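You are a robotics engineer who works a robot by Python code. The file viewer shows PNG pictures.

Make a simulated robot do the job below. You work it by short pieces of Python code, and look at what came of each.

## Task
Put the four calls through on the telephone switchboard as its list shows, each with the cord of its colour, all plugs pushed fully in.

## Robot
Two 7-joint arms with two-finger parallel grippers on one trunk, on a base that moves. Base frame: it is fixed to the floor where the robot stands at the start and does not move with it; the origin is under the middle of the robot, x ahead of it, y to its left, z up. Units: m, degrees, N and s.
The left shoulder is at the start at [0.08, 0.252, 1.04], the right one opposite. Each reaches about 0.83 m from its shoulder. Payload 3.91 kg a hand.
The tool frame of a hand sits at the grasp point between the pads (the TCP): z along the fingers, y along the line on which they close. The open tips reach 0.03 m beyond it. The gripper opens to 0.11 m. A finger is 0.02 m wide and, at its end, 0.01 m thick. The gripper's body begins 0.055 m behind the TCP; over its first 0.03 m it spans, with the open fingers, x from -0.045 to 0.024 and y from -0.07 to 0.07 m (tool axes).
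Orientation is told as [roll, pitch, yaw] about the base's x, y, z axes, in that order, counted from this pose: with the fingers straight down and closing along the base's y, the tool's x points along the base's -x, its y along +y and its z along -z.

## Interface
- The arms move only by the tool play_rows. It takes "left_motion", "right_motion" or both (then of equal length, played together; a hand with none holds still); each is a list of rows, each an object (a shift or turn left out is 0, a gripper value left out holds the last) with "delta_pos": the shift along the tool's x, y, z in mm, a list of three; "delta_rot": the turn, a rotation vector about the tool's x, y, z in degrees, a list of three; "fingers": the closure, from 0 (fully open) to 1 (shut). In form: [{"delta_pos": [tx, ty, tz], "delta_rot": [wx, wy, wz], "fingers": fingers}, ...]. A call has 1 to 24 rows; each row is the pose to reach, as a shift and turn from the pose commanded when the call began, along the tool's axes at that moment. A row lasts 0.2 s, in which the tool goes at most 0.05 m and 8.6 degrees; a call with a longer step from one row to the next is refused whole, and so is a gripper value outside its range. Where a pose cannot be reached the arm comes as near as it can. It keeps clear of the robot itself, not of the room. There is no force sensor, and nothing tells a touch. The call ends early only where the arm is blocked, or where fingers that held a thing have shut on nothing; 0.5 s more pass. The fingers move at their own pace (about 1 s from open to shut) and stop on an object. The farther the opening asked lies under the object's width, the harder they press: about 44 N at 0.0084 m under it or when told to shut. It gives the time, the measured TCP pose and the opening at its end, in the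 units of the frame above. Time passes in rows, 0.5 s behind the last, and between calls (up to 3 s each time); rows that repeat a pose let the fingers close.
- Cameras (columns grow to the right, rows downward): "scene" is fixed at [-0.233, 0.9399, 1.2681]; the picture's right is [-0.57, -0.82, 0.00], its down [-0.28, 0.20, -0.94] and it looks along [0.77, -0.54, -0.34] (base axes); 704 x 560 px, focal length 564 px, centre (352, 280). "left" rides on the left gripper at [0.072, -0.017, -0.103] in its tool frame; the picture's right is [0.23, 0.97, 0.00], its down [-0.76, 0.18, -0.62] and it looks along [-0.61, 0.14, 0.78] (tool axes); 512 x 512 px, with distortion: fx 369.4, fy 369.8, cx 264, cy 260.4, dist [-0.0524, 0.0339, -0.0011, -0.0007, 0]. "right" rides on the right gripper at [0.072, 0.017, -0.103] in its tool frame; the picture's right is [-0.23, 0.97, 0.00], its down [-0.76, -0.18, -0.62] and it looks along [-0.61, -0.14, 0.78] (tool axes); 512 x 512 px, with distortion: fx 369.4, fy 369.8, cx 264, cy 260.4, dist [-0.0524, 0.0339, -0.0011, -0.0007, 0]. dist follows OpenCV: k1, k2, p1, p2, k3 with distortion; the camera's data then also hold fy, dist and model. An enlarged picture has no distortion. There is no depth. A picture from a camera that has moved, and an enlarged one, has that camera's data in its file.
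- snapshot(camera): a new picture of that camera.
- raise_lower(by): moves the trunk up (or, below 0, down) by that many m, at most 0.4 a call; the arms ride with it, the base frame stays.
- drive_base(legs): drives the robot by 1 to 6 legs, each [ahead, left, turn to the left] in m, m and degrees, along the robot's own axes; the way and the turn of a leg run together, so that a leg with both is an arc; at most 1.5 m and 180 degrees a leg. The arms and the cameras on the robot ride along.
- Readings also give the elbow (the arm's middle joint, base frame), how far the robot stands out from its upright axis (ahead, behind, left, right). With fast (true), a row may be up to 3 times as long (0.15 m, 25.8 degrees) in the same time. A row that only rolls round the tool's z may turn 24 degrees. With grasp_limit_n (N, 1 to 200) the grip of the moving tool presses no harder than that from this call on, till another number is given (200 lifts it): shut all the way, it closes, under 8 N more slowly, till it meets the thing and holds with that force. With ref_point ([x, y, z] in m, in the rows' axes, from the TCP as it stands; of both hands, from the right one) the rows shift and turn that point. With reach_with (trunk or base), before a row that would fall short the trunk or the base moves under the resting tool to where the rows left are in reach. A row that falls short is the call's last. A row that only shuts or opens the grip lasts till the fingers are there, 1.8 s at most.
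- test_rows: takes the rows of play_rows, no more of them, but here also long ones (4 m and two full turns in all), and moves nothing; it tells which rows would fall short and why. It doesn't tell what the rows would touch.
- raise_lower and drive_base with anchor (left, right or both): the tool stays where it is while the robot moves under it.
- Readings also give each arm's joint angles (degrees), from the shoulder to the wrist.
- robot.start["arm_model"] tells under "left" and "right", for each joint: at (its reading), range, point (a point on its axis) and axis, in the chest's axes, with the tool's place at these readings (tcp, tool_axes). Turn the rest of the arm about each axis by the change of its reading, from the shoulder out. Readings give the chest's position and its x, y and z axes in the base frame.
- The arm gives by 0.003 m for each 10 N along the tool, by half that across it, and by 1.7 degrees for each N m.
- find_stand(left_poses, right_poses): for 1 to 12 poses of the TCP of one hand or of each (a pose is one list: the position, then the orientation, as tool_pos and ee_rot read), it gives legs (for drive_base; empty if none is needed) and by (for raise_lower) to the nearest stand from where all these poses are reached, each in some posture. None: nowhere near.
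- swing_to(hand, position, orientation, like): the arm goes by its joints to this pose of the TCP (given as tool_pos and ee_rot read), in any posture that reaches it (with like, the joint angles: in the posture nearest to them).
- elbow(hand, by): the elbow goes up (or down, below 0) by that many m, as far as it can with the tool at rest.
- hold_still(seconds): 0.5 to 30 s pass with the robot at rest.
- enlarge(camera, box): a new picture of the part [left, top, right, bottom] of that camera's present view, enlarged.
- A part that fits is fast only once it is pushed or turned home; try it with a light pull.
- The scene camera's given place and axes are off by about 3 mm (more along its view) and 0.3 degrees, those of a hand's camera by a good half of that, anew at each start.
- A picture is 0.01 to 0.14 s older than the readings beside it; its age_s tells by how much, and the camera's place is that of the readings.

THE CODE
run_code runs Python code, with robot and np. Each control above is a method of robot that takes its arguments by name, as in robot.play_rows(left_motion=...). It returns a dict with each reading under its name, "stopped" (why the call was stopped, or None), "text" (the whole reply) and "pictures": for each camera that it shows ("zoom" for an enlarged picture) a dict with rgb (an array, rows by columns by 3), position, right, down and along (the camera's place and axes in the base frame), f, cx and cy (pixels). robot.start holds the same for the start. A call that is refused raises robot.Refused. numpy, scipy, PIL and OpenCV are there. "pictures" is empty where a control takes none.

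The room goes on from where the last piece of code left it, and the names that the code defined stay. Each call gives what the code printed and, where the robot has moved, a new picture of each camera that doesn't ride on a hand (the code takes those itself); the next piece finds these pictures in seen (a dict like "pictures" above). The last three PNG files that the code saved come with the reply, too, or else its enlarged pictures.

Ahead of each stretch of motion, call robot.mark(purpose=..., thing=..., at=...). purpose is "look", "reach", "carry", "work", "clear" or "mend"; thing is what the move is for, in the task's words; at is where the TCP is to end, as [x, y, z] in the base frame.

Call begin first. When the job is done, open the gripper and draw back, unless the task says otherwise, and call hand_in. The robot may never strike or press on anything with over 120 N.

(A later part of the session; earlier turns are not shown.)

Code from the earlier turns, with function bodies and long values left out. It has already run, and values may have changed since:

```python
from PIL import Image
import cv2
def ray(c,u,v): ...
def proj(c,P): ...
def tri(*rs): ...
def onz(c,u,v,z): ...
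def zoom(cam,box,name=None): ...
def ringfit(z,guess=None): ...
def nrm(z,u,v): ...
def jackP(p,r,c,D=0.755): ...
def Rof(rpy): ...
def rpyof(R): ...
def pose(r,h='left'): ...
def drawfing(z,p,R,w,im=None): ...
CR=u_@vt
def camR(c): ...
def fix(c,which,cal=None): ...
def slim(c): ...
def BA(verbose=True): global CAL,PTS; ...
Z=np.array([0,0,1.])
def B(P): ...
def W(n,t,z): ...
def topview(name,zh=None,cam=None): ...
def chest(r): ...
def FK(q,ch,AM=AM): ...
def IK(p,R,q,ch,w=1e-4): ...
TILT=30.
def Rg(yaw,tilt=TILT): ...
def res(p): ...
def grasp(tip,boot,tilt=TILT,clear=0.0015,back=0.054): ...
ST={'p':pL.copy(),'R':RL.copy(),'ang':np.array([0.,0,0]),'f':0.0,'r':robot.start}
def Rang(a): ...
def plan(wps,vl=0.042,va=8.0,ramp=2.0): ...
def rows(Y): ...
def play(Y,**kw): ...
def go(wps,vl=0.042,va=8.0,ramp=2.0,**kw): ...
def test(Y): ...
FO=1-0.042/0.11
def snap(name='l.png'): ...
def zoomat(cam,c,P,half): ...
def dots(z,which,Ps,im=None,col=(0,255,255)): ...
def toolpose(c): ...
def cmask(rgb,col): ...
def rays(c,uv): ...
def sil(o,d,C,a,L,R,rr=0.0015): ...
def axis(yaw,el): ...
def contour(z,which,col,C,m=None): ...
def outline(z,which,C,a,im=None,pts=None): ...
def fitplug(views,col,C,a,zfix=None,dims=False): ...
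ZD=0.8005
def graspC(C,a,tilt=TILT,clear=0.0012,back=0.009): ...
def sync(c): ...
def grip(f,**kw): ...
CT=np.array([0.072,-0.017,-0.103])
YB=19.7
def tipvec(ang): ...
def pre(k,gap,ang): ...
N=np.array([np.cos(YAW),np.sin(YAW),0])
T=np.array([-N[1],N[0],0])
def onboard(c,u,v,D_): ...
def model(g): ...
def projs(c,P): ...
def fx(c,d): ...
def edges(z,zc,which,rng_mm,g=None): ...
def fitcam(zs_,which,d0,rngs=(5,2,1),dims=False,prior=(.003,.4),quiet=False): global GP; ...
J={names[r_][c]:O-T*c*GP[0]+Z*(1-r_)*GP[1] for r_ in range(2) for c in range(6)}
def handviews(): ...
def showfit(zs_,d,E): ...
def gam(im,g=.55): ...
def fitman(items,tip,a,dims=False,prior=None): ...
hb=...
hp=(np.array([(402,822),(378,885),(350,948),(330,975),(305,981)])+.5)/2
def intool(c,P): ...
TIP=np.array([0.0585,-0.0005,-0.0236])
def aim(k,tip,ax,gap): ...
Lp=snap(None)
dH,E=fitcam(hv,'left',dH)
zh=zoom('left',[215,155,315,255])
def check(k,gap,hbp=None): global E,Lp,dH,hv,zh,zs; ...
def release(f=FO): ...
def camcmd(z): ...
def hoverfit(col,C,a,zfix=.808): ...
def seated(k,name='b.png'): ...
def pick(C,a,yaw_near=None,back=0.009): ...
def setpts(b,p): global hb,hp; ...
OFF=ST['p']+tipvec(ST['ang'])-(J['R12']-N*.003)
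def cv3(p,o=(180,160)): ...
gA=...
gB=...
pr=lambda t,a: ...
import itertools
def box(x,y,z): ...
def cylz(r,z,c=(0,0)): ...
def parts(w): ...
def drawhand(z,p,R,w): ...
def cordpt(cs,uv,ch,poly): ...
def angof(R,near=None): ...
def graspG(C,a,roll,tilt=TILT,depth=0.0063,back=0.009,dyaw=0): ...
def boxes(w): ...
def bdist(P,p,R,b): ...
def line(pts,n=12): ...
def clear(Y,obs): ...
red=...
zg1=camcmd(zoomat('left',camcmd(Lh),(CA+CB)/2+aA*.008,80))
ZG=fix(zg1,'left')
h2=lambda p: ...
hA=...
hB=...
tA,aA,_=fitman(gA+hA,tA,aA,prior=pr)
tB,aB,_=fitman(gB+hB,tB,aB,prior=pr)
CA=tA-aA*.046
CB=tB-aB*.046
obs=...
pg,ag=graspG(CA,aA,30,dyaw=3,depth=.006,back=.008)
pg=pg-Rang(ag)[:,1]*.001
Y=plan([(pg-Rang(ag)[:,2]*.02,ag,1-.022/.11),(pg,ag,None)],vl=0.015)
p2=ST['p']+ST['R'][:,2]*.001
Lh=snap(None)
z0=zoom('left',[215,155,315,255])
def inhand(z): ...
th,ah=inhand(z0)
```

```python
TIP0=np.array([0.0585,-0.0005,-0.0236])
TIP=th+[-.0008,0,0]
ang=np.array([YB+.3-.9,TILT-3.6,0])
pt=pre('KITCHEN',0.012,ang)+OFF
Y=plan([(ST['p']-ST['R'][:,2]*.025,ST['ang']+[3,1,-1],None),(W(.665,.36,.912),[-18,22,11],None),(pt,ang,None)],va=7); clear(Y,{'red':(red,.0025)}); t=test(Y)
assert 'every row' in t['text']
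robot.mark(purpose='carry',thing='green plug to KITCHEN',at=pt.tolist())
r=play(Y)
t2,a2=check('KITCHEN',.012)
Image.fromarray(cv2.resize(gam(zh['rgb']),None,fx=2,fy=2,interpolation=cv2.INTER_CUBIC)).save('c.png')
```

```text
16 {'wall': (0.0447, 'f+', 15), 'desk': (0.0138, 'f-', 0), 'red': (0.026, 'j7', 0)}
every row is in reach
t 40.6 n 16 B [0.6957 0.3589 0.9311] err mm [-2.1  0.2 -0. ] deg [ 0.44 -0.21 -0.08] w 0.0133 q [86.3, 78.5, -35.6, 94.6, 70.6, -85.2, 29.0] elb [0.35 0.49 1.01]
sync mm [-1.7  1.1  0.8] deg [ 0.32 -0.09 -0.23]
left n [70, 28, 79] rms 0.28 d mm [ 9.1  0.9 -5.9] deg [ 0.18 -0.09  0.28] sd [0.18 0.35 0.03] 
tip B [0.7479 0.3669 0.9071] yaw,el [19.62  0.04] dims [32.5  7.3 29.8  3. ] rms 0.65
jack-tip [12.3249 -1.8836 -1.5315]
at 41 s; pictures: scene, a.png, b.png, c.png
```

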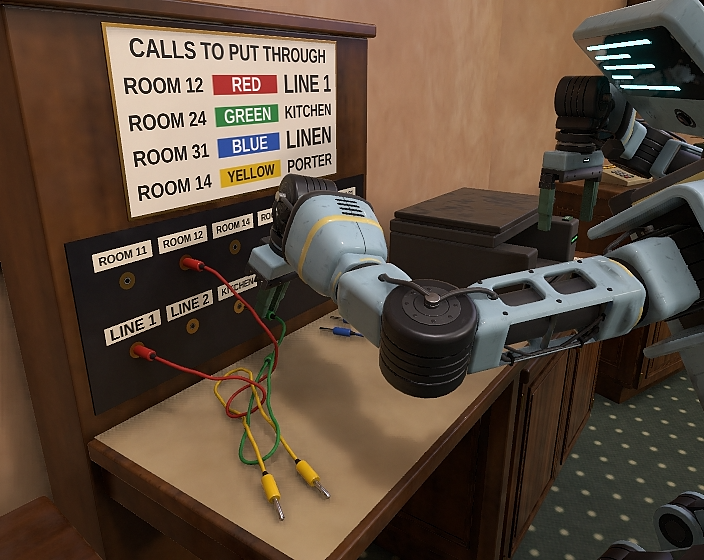

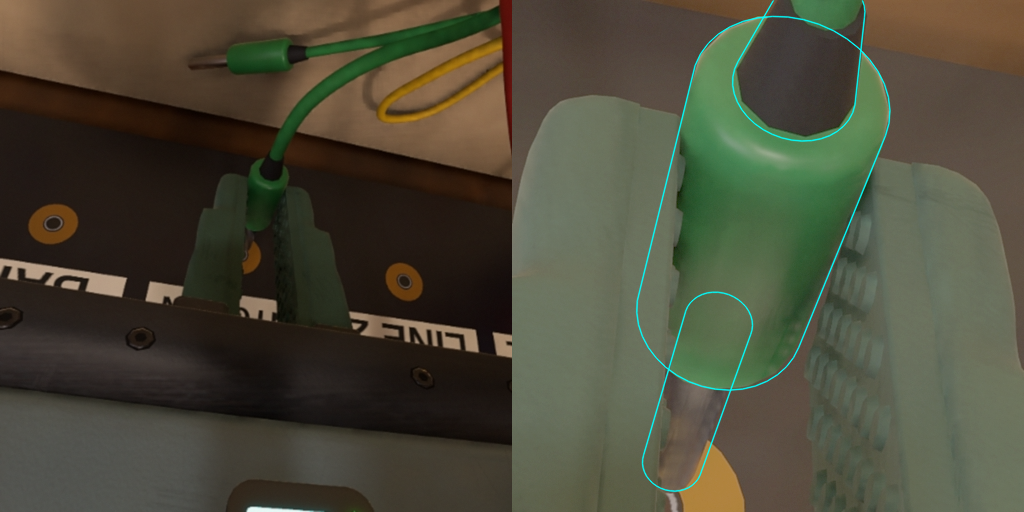

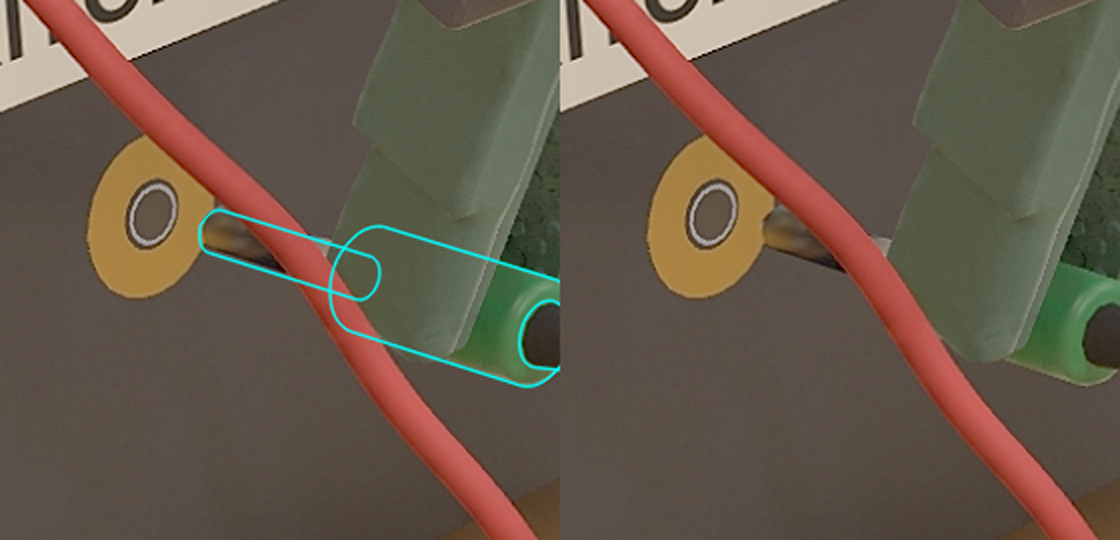

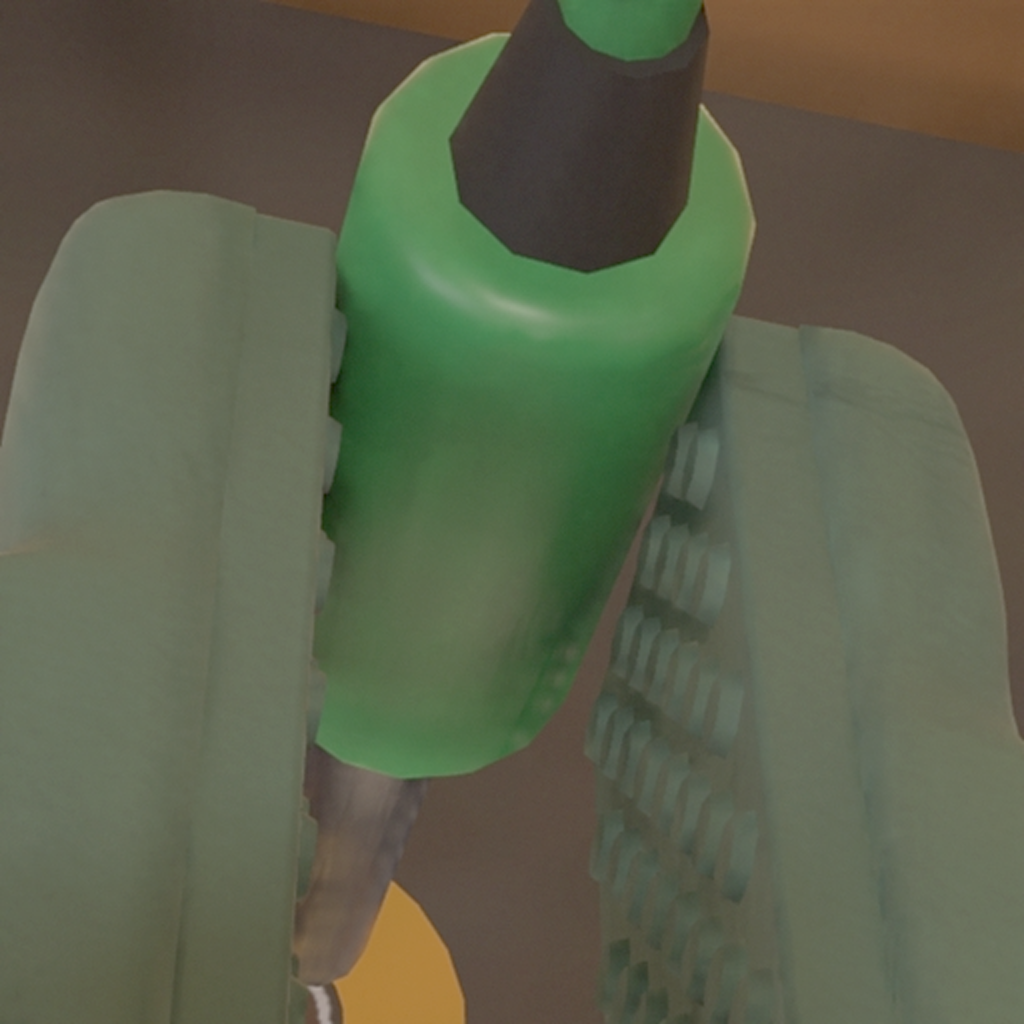

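```python
setpts([(497,34),(428,60),(375,113),(354,185),(705,106),(740,153),(755,222),(741,295),(690,415),(635,545),(570,695),(530,745),(470,772),(405,778),(355,766),(319,743)],[(426,785),(402,860),(370,945),(352,973),(322,984),(300,980)])
def enter(k,extra=[],depth=.005):
    global OFF
    ZH=fx(zh,dH); tip,ax,_=fitman([(ZH,hb,'b'),(ZH,hp,'p')]+extra,J[k]-N*.012,N); print('jack-tip',B(J[k]-tip)*1000)
    p,ang=aim(k,tip,ax,0.004); OFF=p+tipvec(ang)-(J[k]-N*.004); print('OFF',B(OFF))
    Y=plan([(p,ang,None)],vl=0.008); y=Y[-1]
    Y=np.vstack([Y]+[y+np.r_[N*s,0,0,0,0] for s in (.002,.0055,.004+depth)])
    return play(Y)
robot.mark(purpose='work',thing='green plug into KITCHEN',at=(ST['p']+N*.042).tolist())
r=enter('KITCHEN')
t2,a2=check('KITCHEN',-.005)
```

```text
tip B [0.7472 0.3665 0.9074] yaw,el [19.22 -0.24] dims [32.5  7.3 29.8  3. ] rms 0.53
jack-tip [12.9798 -1.4635 -1.7969]
OFF [ 0.0085 -0.0076 -0.0042]
t 42.6 n 7 B [0.7143 0.3571 0.9297] err mm [-1.4  0.4  0.6] deg [-0.   -0.06 -0.28] w 0.0133 q [88.4, 74.6, -35.7, 90.1, 68.0, -86.1, 27.1] elb [0.36 0.47 1.  ]
sync mm [-0.9  1.  -0.6] deg [-0.04 -0.16 -0.2 ]
left n [74, 28, 75] rms 0.33 d mm [ 9.4  2.2 -6.6] deg [ 0.21 -0.09  0.29] sd [0.14 0.28 0.03] 
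tip B [0.7658 0.3651 0.9056] yaw,el [19.72  0.05] dims [32.5  7.3 29.8  3. ] rms 0.53
jack-tip [-5.571  -0.0864  0.0075]
at 43 s; pictures: scene, a.png, b.png
```

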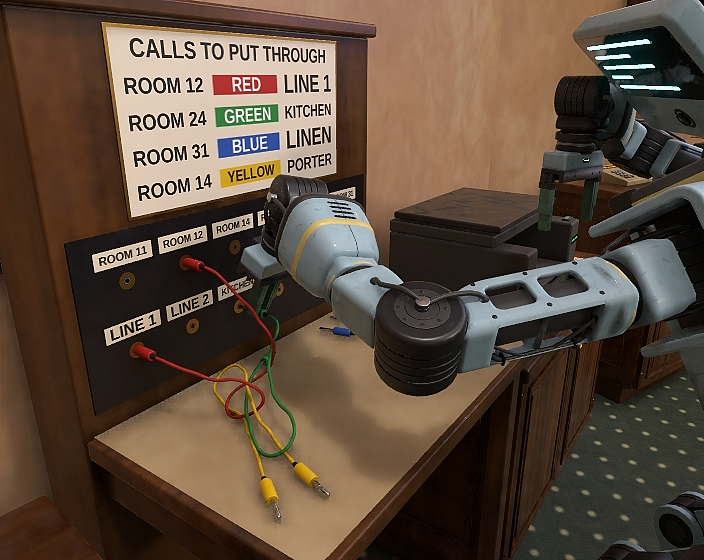

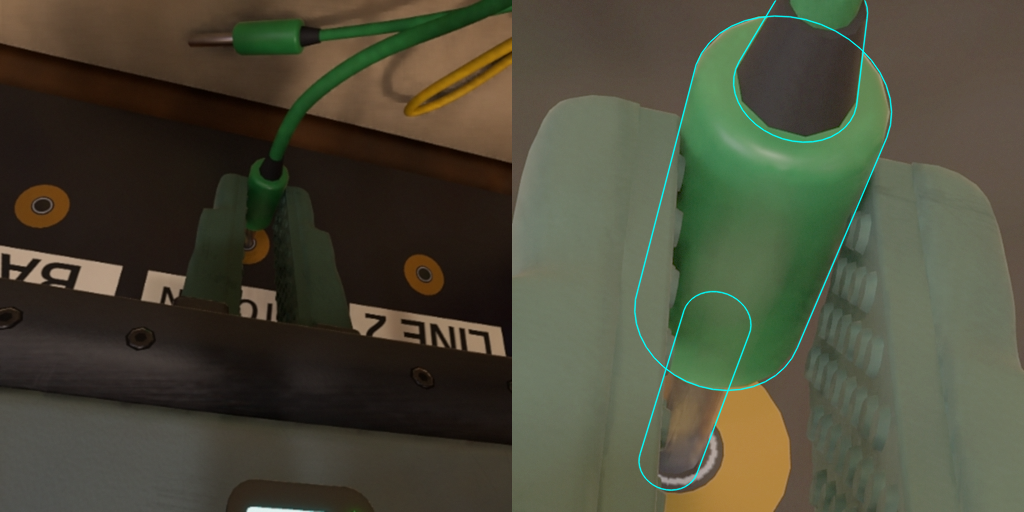

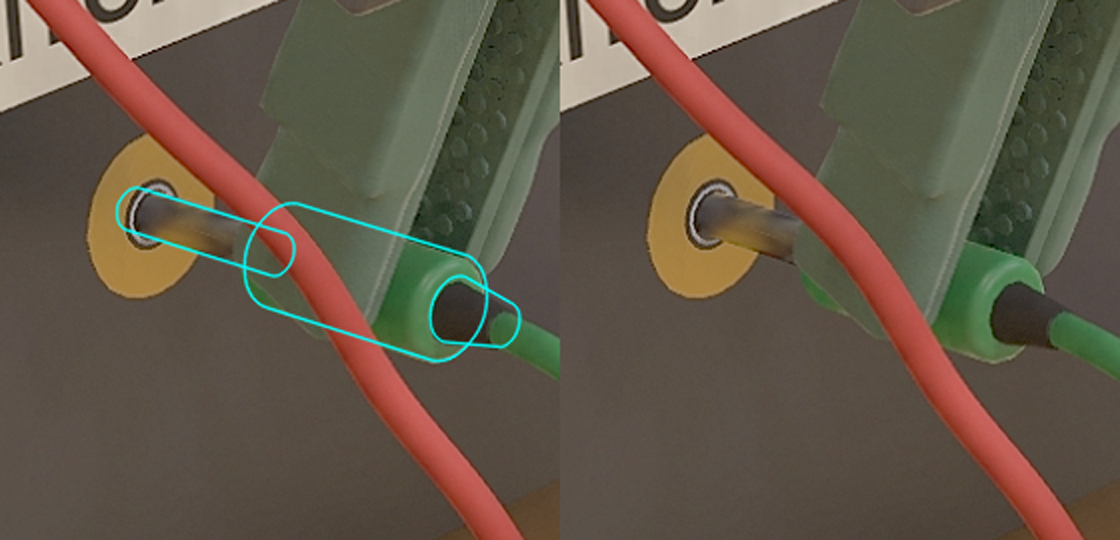

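```python
r=go([(ST['p']+N*.0325,None,None)],vl=0.008)
t2,a2=check('KITCHEN',-.03); seated('KITCHEN','b.png');
```

```text
t 44.3 n 7 B [0.7396 0.3577 0.93  ] err mm [-8.6  1.   0.9] deg [ 0.09  1.04 -0.23] w 0.0133 q [93.2, 68.5, -36.6, 81.4, 64.6, -89.0, 22.1] elb [0.39 0.45 0.99]
sync mm [-8.4  2.6 -0.5] deg [-0.09  1.21 -0.31]
left n [51, 16, 75] rms 0.34 d mm [ 7.9  1.7 -8. ] deg [0.15 0.02 0.27] sd [0.1  0.21 0.04] 
tip B [0.7892 0.3653 0.9049] yaw,el [19.72 -1.28] dims [32.5  7.3 29.8  3. ] rms 0.53
jack-tip [-28.9802  -0.2989   0.6774]
at 44 s; pictures: scene, a.png, b.png
```

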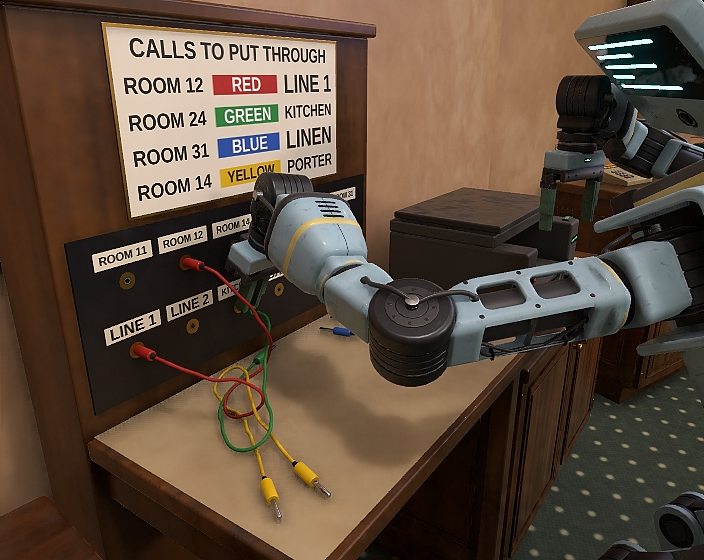

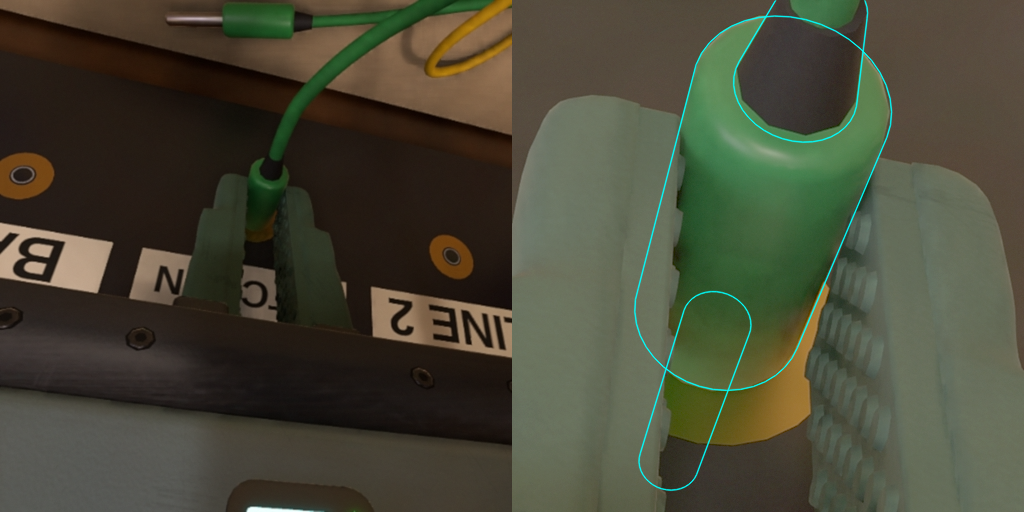

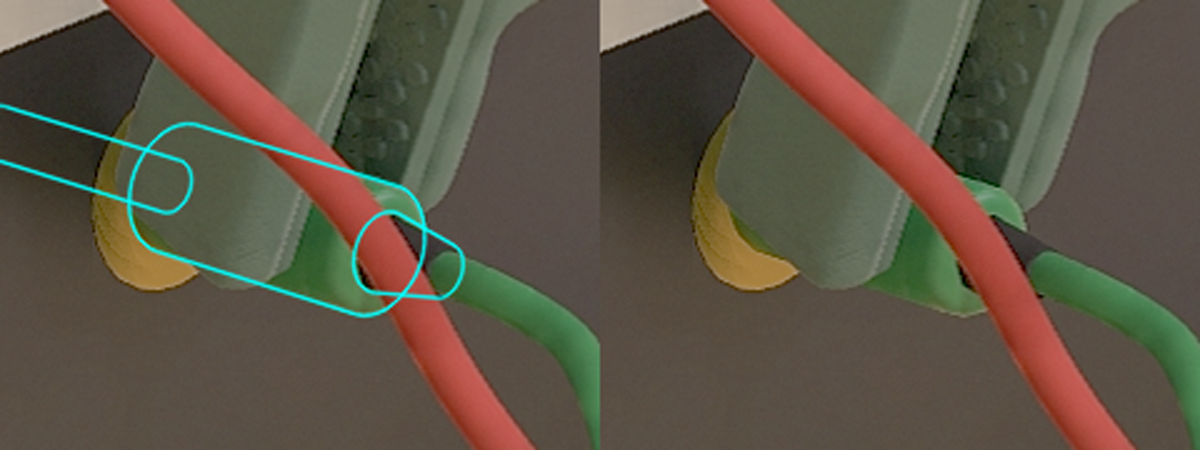

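```python
r=go([(ST['p']-N*.0100,None,None)],vl=0.008)
t2,a2=check('KITCHEN',-.03)
zq2=zoom('scene',[150,280,370,500],'b.png')
zgb=zoom('left',[150,0,330,180]); zq=zoom('scene',[205,300,321,392]); dHb=dH.copy(); zgbc=camcmd(zgb)
Image.fromarray(np.hstack([np.pad(zgb['rgb'],((0,48),(0,0),(0,0))),gam(zq['rgb'],.8)])).save('c.png')
```

```text
t 45.2 n 4 B [0.7393 0.3585 0.9301] err mm [1.2 1.7 1. ] deg [ 0.09 -0.16 -0.13] w 0.0134 q [91.7, 69.9, -36.1, 83.7, 64.7, -87.4, 23.6] elb [0.38 0.46 0.99]
sync mm [ 0.6  2.1 -0. ] deg [-0.02 -0.24 -0.14]
left n [50, 17, 76] rms 0.32 d mm [ 8.2  1.6 -7.1] deg [0.28 0.01 0.32] sd [0.1  0.22 0.04] 
tip B [0.7892 0.3653 0.9058] yaw,el [19.85  0.04] dims [32.5  7.3 29.8  3. ] rms 0.53
jack-tip [-28.9679  -0.2783  -0.1836]
at 45 s; pictures: scene, a.png, b.png, c.png
```

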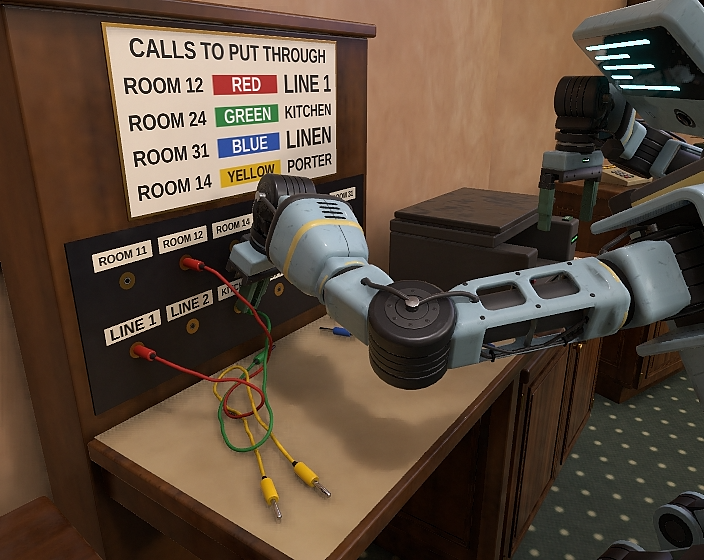

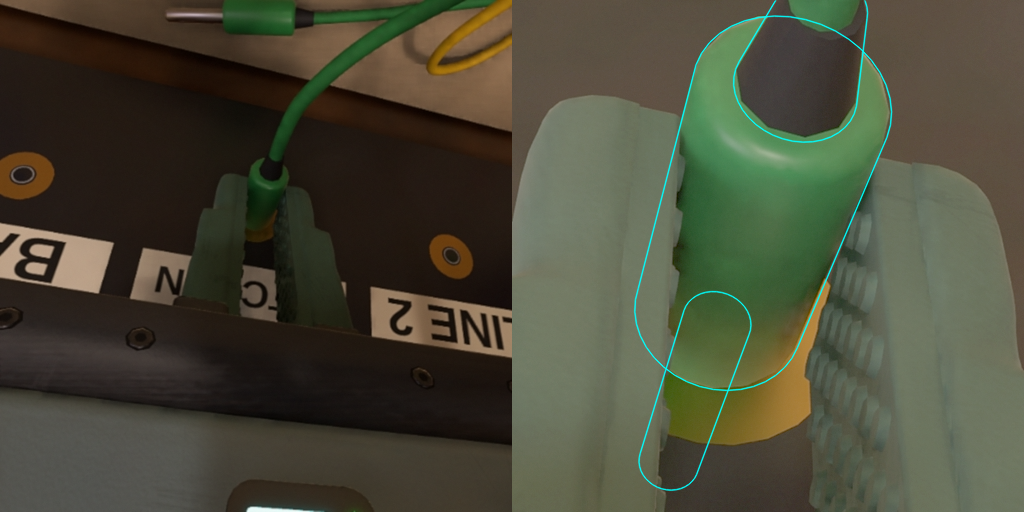

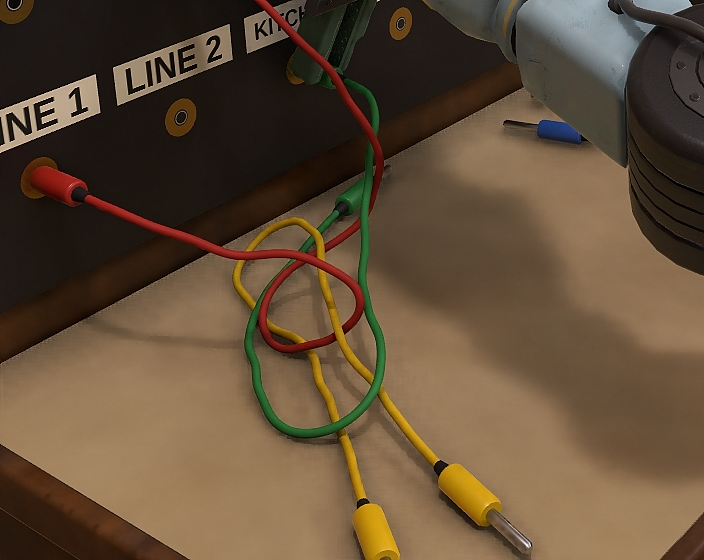

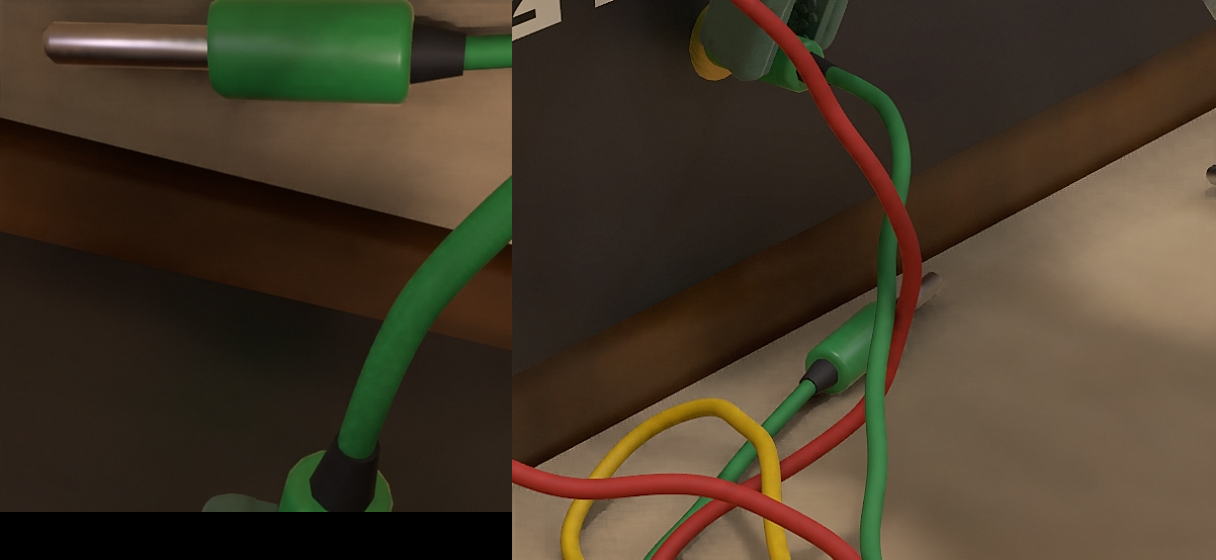

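```python
ZQ=fix(zq,'scene'); ZG=fix(zgbc,'left'); o5=np.array([512,0])
it=[(ZG,np.array([(208,20),(208,70),(222,98),(300,101),(398,103),(410,85),(413,20)])+.5,'b'),(ZG,np.array([(42,42),(55,23),(130,23),(200,25),(55,64),(130,66),(200,67)])+.5,'p'),
(ZQ,np.array([(806,362),(812,348),(840,326),(870,303),(832,396),(845,391),(865,375)])-o5+.5,'b'),(ZQ,np.array([(922,277),(932,272),(941,280),(940,289),(922,303)])-o5+.5,'p')]
tB,aB,_=fitman(it,W(.735,.315,.806),axis(np.radians(-58),-.1))
for s in (0,.03,.046,.062,.072): print(s,B(tB-aB*s))
for p in [(5,119),(250,175),(470,226)]: print('wall foot',B(onz(ZG,*p,ZD)))
z=zoom('scene',[185,350,311,460]); Image.fromarray(cv2.resize(gam(z['rgb'],.8),None,fx=1.8,fy=1.8,interpolation=cv2.INTER_CUBIC)).save('a.png')
Lc=fix(camcmd(Lp),'left')
for uv in [(350,85),(385,110),(392,165),(378,230),(373,300)]: print(cordpt(ZQ,uv,Lc,[(275,158),(285,120),(310,88),(350,55),(400,20),(440,0),(520,-50)]))
zr2=zoom('scene',[520,130,636,240],'b.png')
```

```text
tip B [0.7483 0.2985 0.8087] yaw,el [-57.08   0.69] dims [32.5     7.3001 29.8     3.    ] rms 3.64
0 [0.7483 0.2985 0.8087]
0.03 [0.7414 0.3277 0.8083]
0.046 [0.7377 0.3433 0.8082]
0.062 [0.7341 0.3589 0.808 ]
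0.072 [0.7318 0.3686 0.8078]
wall foot [0.7705 0.2878 0.8005]
wall foot [0.7692 0.336  0.8005]
wall foot [0.7681 0.3818 0.8005]
(array([0.716 , 0.3563, 0.8999]), np.float64(1.0370910476621338))
(array([0.6998, 0.3598, 0.8979]), np.float64(1.041802680473574))
(array([0.6859, 0.3724, 0.8901]), np.float64(1.0386526617290295))
(array([0.6765, 0.3883, 0.8801]), np.float64(0.5425515571148646))
(array([0.6649, 0.403 , 0.8693]), np.float64(9.019300684640259))
at 45 s; pictures: a.png, b.png
```

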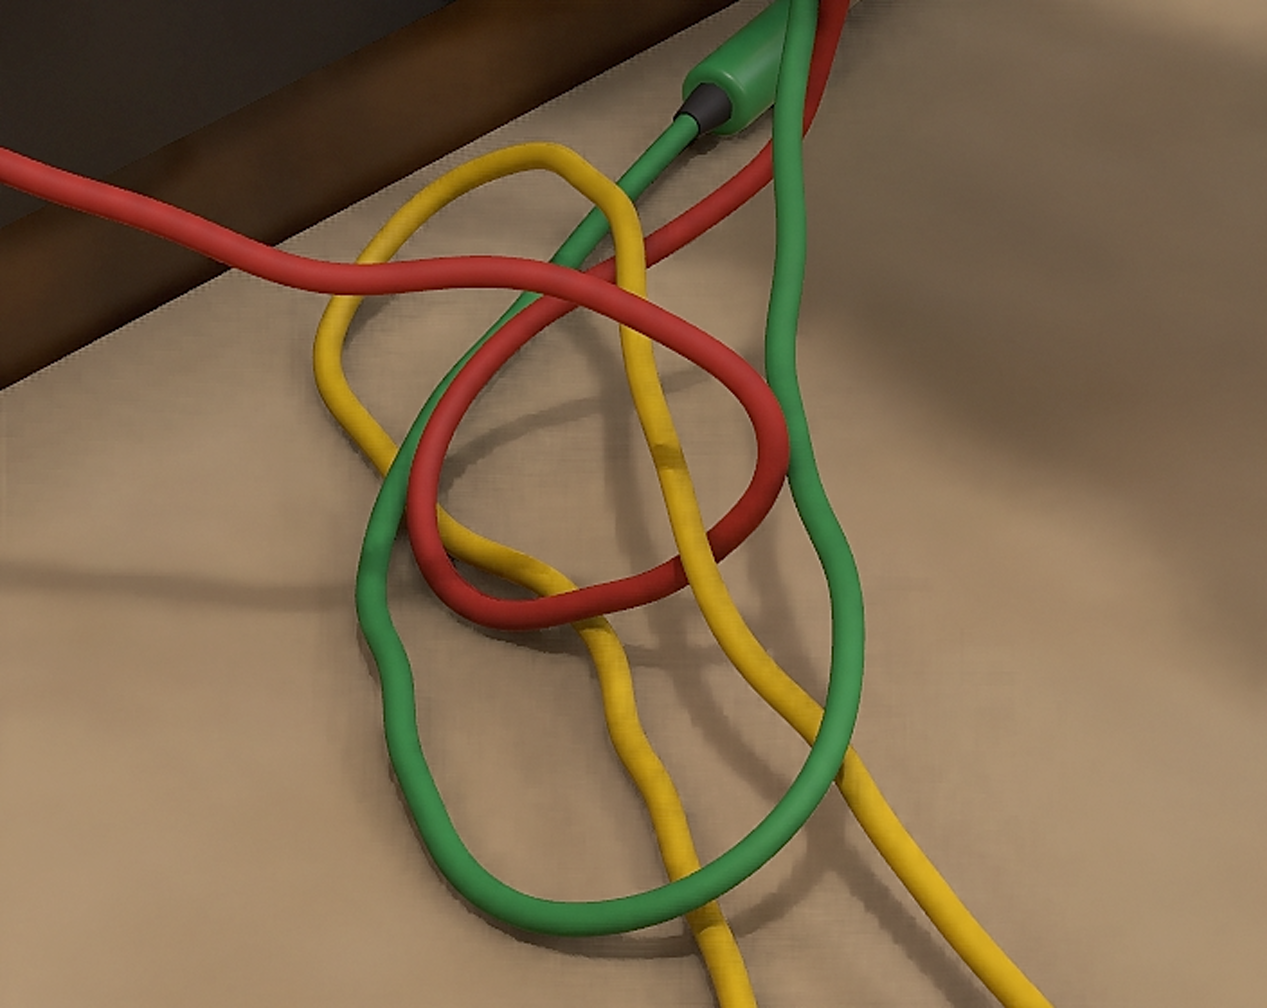

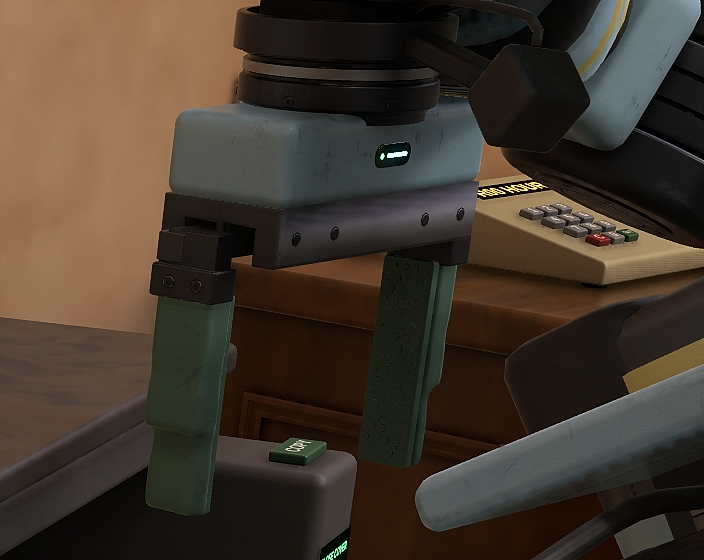

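```python
def boxes(w):
    I=np.eye(3)
    return {'body':(np.array([0,0,-.079]),np.array([.02,.059,.024]),I),'bump':(np.array([-.0225,0,-.079]),np.array([.0225,.035,.024]),I),'f+':(np.array([0,w/2+.005,-.013]),np.array([.01,.005,.043]),I),'f-':(np.array([0,-w/2-.005,-.013]),np.array([.01,.005,.043]),I),
      'j7':(np.array([0,0,-.165]),np.array([.04,.04,.062]),I),'cam':(CT+CR@np.array([0,0,-.012]),np.array([.017,.017,.014]),CR),'brk':(np.array([.055,-.013,-.12]),np.array([.03,.018,.015]),I)}
SG=box((-1,1),(-1,1),(-1,1))
def verts(p,R,b): return p+(b[0]+(SG*b[1])@b[2].T)@R.T
WALL=.768
def clear(Y,obs,wmin=.014):
    out={}
    for i,y in enumerate(Y):
        p,R=y[:3],Rang(y[3:6]); bx=boxes(max(wmin,.11*(1-y[6])))
        for k,b in bx.items():
            V=verts(p,R,b)
            for n,d in [('wall',WALL-(V@N).max()),('desk',V[:,2].min()-ZD)]+[(n,bdist(P,p,R,b).min()-rad) for n,(P,rad) in obs.items()]:
                if n not in out or d<out[n][0]: out[n]=(round(float(d),4),k,i)
    print(len(Y),out)
tB[2]=.8083;aB[2]=0
pin=np.linspace(tB-aB*.003,tB-aB*.03,20); bod=np.linspace(tB-aB*.035,tB-aB*.058,12)
kit=line([(.768,.357,.902),(.716,.357,.9),(.70,.36,.898),(.686,.372,.89),(.676,.388,.88),(.665,.403,.869),(.63,.44,.84)])
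def pinpose(yr,tilt,roll,s,w,cl=.0005):
    ang=np.array([YB+yr,tilt,-roll]);R=Rang(ang); Rp=R@Rg(0,tilt).T; P=tB-aB*s
    p=P-R@np.array([.01,0,.03]); lo=min(verts(p,R,boxes(w)[k])[:,2].min() for k in ('f+','f-'))
    d=(lo-ZD-cl)/Rp[2,2]; return p-Rp[:,2]*d,ang,d
for yr,tilt,roll in itertools.product((60,70,80),(40,50),(12,17,22)):
  best=None
  for s in (.012,.015,.018):
    for w in (.012,.015,.018,.021,.024):
        p,ang,d=pinpose(yr,tilt,roll,s,w);R=Rang(ang);bx=boxes(w)
        wf=min(WALL-(verts(p,R,bx[k])@N).max() for k in ('f+','f-')); wb=min(WALL-(verts(p,R,b)@N).max() for k,b in bx.items() if k[0]!='f')
        pc=min(min(bdist(pin,p,R,bx[k]).min()-.003,bdist(bod,p,R,bx[k]).min()-.0075) for k in ('f+','f-'))
        sc=min(wf,pc)
        if best is None or sc>best[0]: best=(sc,s,w,wf,wb,pc,d,pinpose(yr,tilt,roll,s,.006)[2])
  print(yr,tilt,roll,'s,w,wallF,wallB,plug,depth,depth closed',(np.array(best[1:])*1000).round(1))
```

```text
60 40 12 s,w,wallF,wallB,plug,depth,depth closed [12.  21.  -0.8  3.  -1.6  3.1  4.7]
60 40 17 s,w,wallF,wallB,plug,depth,depth closed [12.  24.  -0.4 10.6 -0.9  0.9  3.7]
60 40 22 s,w,wallF,wallB,plug,depth,depth closed [12.  24.   1.7 18.6 -0.5 -1.   2.6]
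60 50 12 s,w,wallF,wallB,plug,depth,depth closed [12.  21.   0.9  8.8  1.2  3.1  4.7]
60 50 17 s,w,wallF,wallB,plug,depth,depth closed [12.  21.   2.6 15.8  1.5  1.4  3.7]
60 50 22 s,w,wallF,wallB,plug,depth,depth closed [12.  24.   3.7 23.5  2.2 -1.   2.6]
70 40 12 s,w,wallF,wallB,plug,depth,depth closed [12.  21.   0.3 -5.   0.5  3.1  4.7]
70 40 17 s,w,wallF,wallB,plug,depth,depth closed [12.  21.   2.   3.1  1.   1.4  3.7]
70 40 22 s,w,wallF,wallB,plug,depth,depth closed [12.  24.   3.  12.   2.  -1.   2.6]
70 50 12 s,w,wallF,wallB,plug,depth,depth closed [12.  18.   2.9 -1.6  2.   3.4  4.7]
70 50 17 s,w,wallF,wallB,plug,depth,depth closed [12.  21.   3.5  6.1  3.9  1.4  3.7]
70 50 22 s,w,wallF,wallB,plug,depth,depth closed [12.  21.   4.8 12.2  4.5 -0.4  2.6]
80 40 12 s,w,wallF,wallB,plug,depth,depth closed [ 12.   21.    2.1 -12.2   2.4   3.1   4.7]
80 40 17 s,w,wallF,wallB,plug,depth,depth closed [12.  21.   2.8 -5.8  3.2  1.4  3.7]
80 40 22 s,w,wallF,wallB,plug,depth,depth closed [12.  21.   3.9  1.2  4.  -0.4  2.6]
80 50 12 s,w,wallF,wallB,plug,depth,depth closed [ 12.   18.    3.5 -13.    3.4   3.4   4.7]
80 50 17 s,w,wallF,wallB,plug,depth,depth closed [12.  18.   4.1 -7.7  4.1  1.8  3.7]
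80 50 22 s,w,wallF,wallB,plug,depth,depth closed [15.  18.   5.7 -1.   4.7  0.2  2.6]
at 45 s; pictures: none, as the robot has not moved
```

```python
PG=(68,52,19,.014)
pg,ag,d=pinpose(*PG,.021); Rp=Rang(ag)@Rg(0,PG[1]).T; print(B(pg),ag,d)
ph=pg+Rp[:,2]*.02-Rp[:,0]*.012-N*.004
obs={'kit':(kit,.003),'pin':(pin,.003),'bod':(bod,.0075)}
clear([np.r_[pg,ag,1-.021/.11]],obs)
ST['f']=FO
Y=plan([(ST['p']-N*.025+Z*.03,None,None),(W(.69,.30,.945),[YB+32,38,-7],None),(ph,ag,1-.021/.11)]); ST['f']=1.
clear(Y,obs); t=test(Y)
assert 'every row' in t['text']
robot.mark(purpose='clear',thing='green plug in KITCHEN',at=(ST['p']-N*.025+Z*.03).tolist())
release()
robot.mark(purpose='mend',thing='second green plug, slid against the board: draw it out by its pin',at=pg.tolist())
r=play(Y)
Lh=snap(None); sync(Lh)
CB=tB-aB*.046
zg1=camcmd(zoomat('left',camcmd(Lh),tB-aB*.02,80))
Image.fromarray(np.hstack([Lh['rgb'],outline(zg1,'left',CB,aB,gam(zg1['rgb'],.7))])).save('a.png')
Image.fromarray(cv2.resize(gam(zg1['rgb'],.7),None,fx=2,fy=2,interpolation=cv2.INTER_CUBIC)).save('b.png')
seated('KITCHEN','c.png');
```

```text
[0.7308 0.2991 0.8326] [ 87.7  52.  -19. ] 0.0006619149002245871
1 {'wall': (0.0048, 'f-', 0), 'desk': (0.0005, 'f+', 0), 'kit': (0.0583, 'bump', 0), 'pin': (0.004, 'f+', 0), 'bod': (0.0032, 'f+', 0)}
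13 {'wall': (0.016, 'f+', 0), 'desk': (0.0194, 'f+', 12), 'kit': (0.0188, 'f-', 0), 'pin': (0.0201, 'f-', 12), 'bod': (0.027, 'f+', 12)}
every row is in reach
t 46.0 n 1 B [0.7365 0.357  0.929 ] err mm [-1.7  0.3 -0.1] deg [ 0.09 -0.26 -0.13] w 0.0424 q [91.3, 70.3, -36.0, 84.3, 64.9, -87.2, 23.9] elb [0.38 0.46 0.99]
t 49.0 n 13 B [0.7151 0.2912 0.8504] err mm [-1.1  0.8 -1.1] deg [ 0.14 -0.12 -0.06] w 0.0224 q [83.2, 53.3, -46.9, 96.5, 11.9, -108.8, 113.7] elb [0.41 0.39 0.91]
sync mm [-1.5  1.5 -1. ] deg [ 0.07 -0.26 -0.19]
at 49 s; pictures: scene, a.png, b.png, c.png
```

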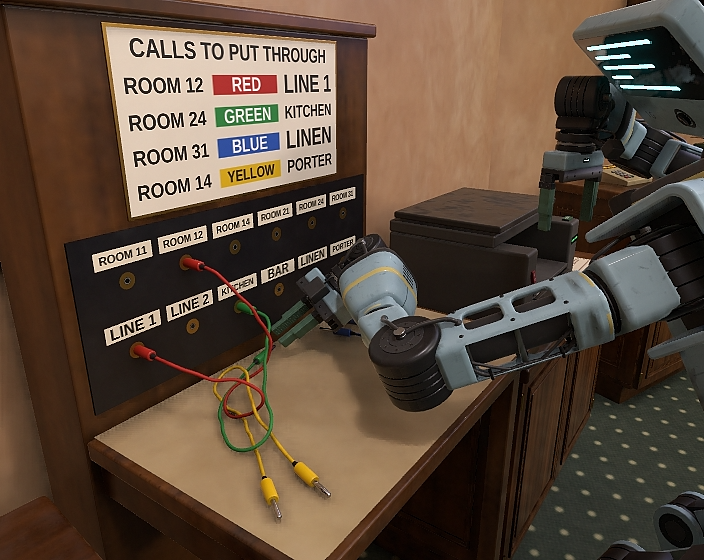

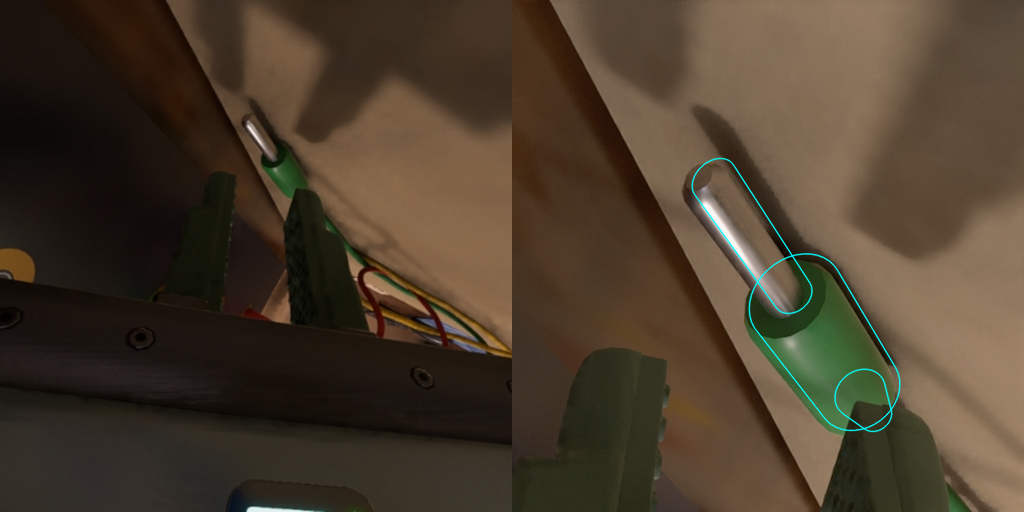

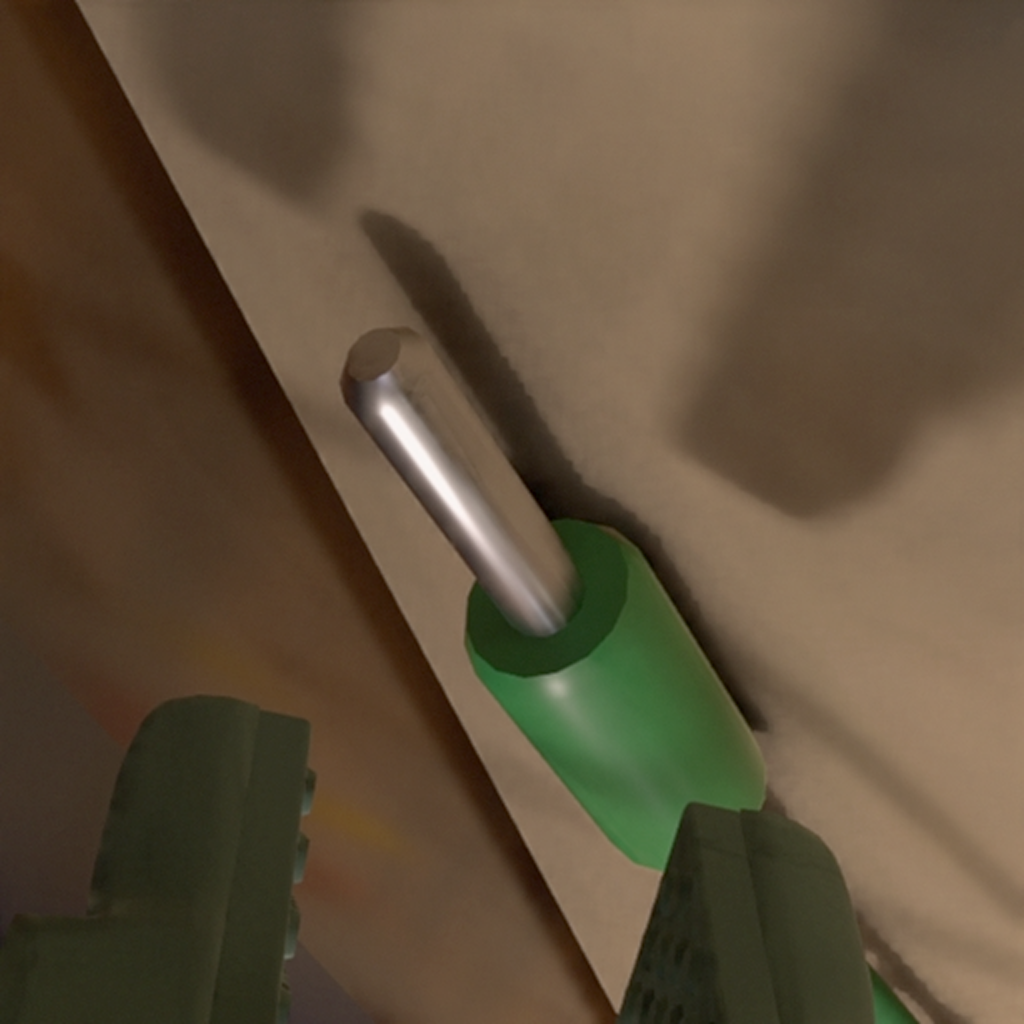

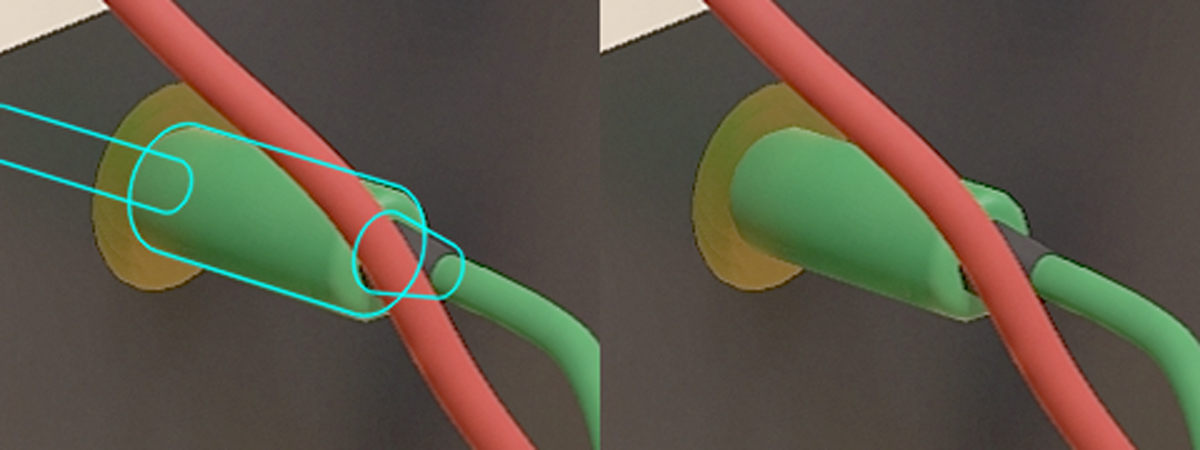

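```python
ZG=fix(zg1,'left')
it2=[(ZG,h2([(565,519),(608,527),(640,551),(700,648),(758,745),(766,775),(478,582),(465,630),(472,665),(540,752),(625,855),(650,868)]),'b'),(ZG,h2([(342,385),(349,352),(372,331),(405,327),(424,337),(485,428),(545,515),(358,418),(415,496),(470,568)]),'p')]
t1,a1,_=fitman(it2,tB,aB)
t1,a1,_=fitman(it2,tB,aB,prior=lambda t,a:[(t@T-tB@T)/.001,a[2]/.005])
for p in [(77,0),(300,425),(610,1003)]: print('wall foot',B(onz(ZG,*h2(p),t1[2]-.0075)))
r=robot.elbow(hand='left',by=0.09); print(r['text'])
```

```text
tip B [0.7476 0.2966 0.8104] yaw,el [-57.45   0.47] dims [32.5  7.3 29.8  3. ] rms 0.67
tip B [0.7482 0.2977 0.8099] yaw,el [-57.07   0.24] dims [32.5  7.3 29.8  3. ] rms 0.74
wall foot [0.7699 0.2854 0.8024]
wall foot [0.77   0.3346 0.8024]
wall foot [0.769  0.503  0.8024]
time: 50.6
left_tool_pos: [0.5753, 0.5147, 0.8509]
left_ee_rot: [-29.3, -48.3, 110.1]
left_grip_width: 0.0224
left_joint angles: [111.8, 60.0, -87.8, 96.5, 31.8, -101.8, 131.3]
left_elbow: [0.2668, 0.5251, 1.002]
right_tool_pos: [0.3588, 0.0653, 1.0459]
right_ee_rot: [0.0, 0.0, -0.1]
right_grip_width: 0.1101
right_joint angles: [136.3, -0.5, -67.9, 98.2, -73.3, 109.3, -75.9]
right_elbow: [0.4019, -0.2233, 1.1263]
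trunk travel left (down, up): [-0.302, 0.213]
robot x, y, heading: [-0.0004, -0.001, 0.0]
stands out: [0.621, 0.315, 0.593, 0.315]
chest position: [0.0633, -0.001, 1.0513]
chest axes: [[0.8338, 0.0, -0.5521], [0.0, 1.0, 0.0], [0.5521, 0.0, 0.8338]]
at 51 s; pictures: scene
```

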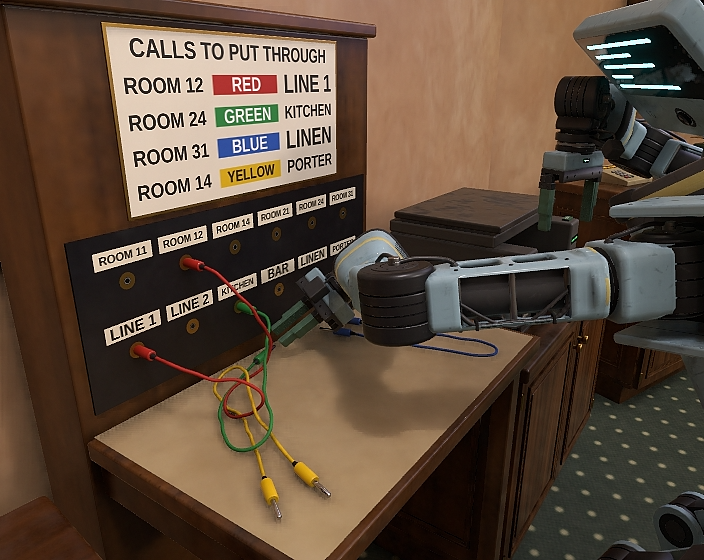

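```python
Lh=snap(None); sync(Lh)
zg2=camcmd(zoomat('left',camcmd(Lh),tB-aB*.02,80))
g=lambda z:cv2.cvtColor(z['rgb'],cv2.COLOR_RGB2GRAY).astype(np.float32)[140:350,150:360]
sh=cv2.phaseCorrelate(g(zg1),g(zg2),cv2.createHanningWindow((210,210),cv2.CV_32F)); print(sh)
it3=[(c,p+sh[0],k) for c,p,k in it2]
tB,aB,_=fitman(it3,tB,aB,prior=lambda t,a:[(t@T-t1@T)/.001,a[2]/.005])
ZD=tB[2]-.0075-.0008
pin=np.linspace(tB-aB*.003,tB-aB*.03,20); bod=np.linspace(tB-aB*.035,tB-aB*.058,12); obs={'kit':(kit,.003),'pin':(pin,.003),'bod':(bod,.0075)}
pg,ag,d=pinpose(*PG,.021)
Y=plan([(pg+Rp[:,2]*.009-Rp[:,0]*.003,ag,None),(pg,ag,None)],vl=.01); clear(Y,obs)
r=play(Y)
Lh=snap(None); sync(Lh); z0=zoom('left',[190,130,340,280])
zq3=zoom('scene',[225,290,341,382],'b.png')
Image.fromarray(np.hstack([Lh['rgb'],gam(z0['rgb'])])).save('a.png')
```

```text
sync mm [-2.1  1.7 -1. ] deg [ 0.22 -0.24 -0.25]
((3.341625673690089, -1.262820357720841), 0.8037959185156802)
tip B [0.7478 0.2975 0.8097] yaw,el [-57.04   0.39] dims [32.5  7.3 29.8  3. ] rms 0.72
5 {'wall': (0.0051, 'f-', 4), 'desk': (0.0005, 'f+', 4), 'kit': (0.0593, 'bump', 4), 'pin': (0.0038, 'f+', 4), 'bod': (0.003, 'f+', 4)}
t 51.9 n 5 B [0.7289 0.2989 0.8346] err mm [-1.5  0.9  1.1] deg [ 0.13 -0.05 -0.28] w 0.0224 q [110.0, 58.9, -87.7, 92.0, 30.7, -98.1, 130.8] elb [0.43 0.4  1.  ]
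sync mm [-1.2  0.7 -0.1] deg [ 0.17 -0.11 -0.31]
at 52 s; pictures: scene, b.png, a.png
```

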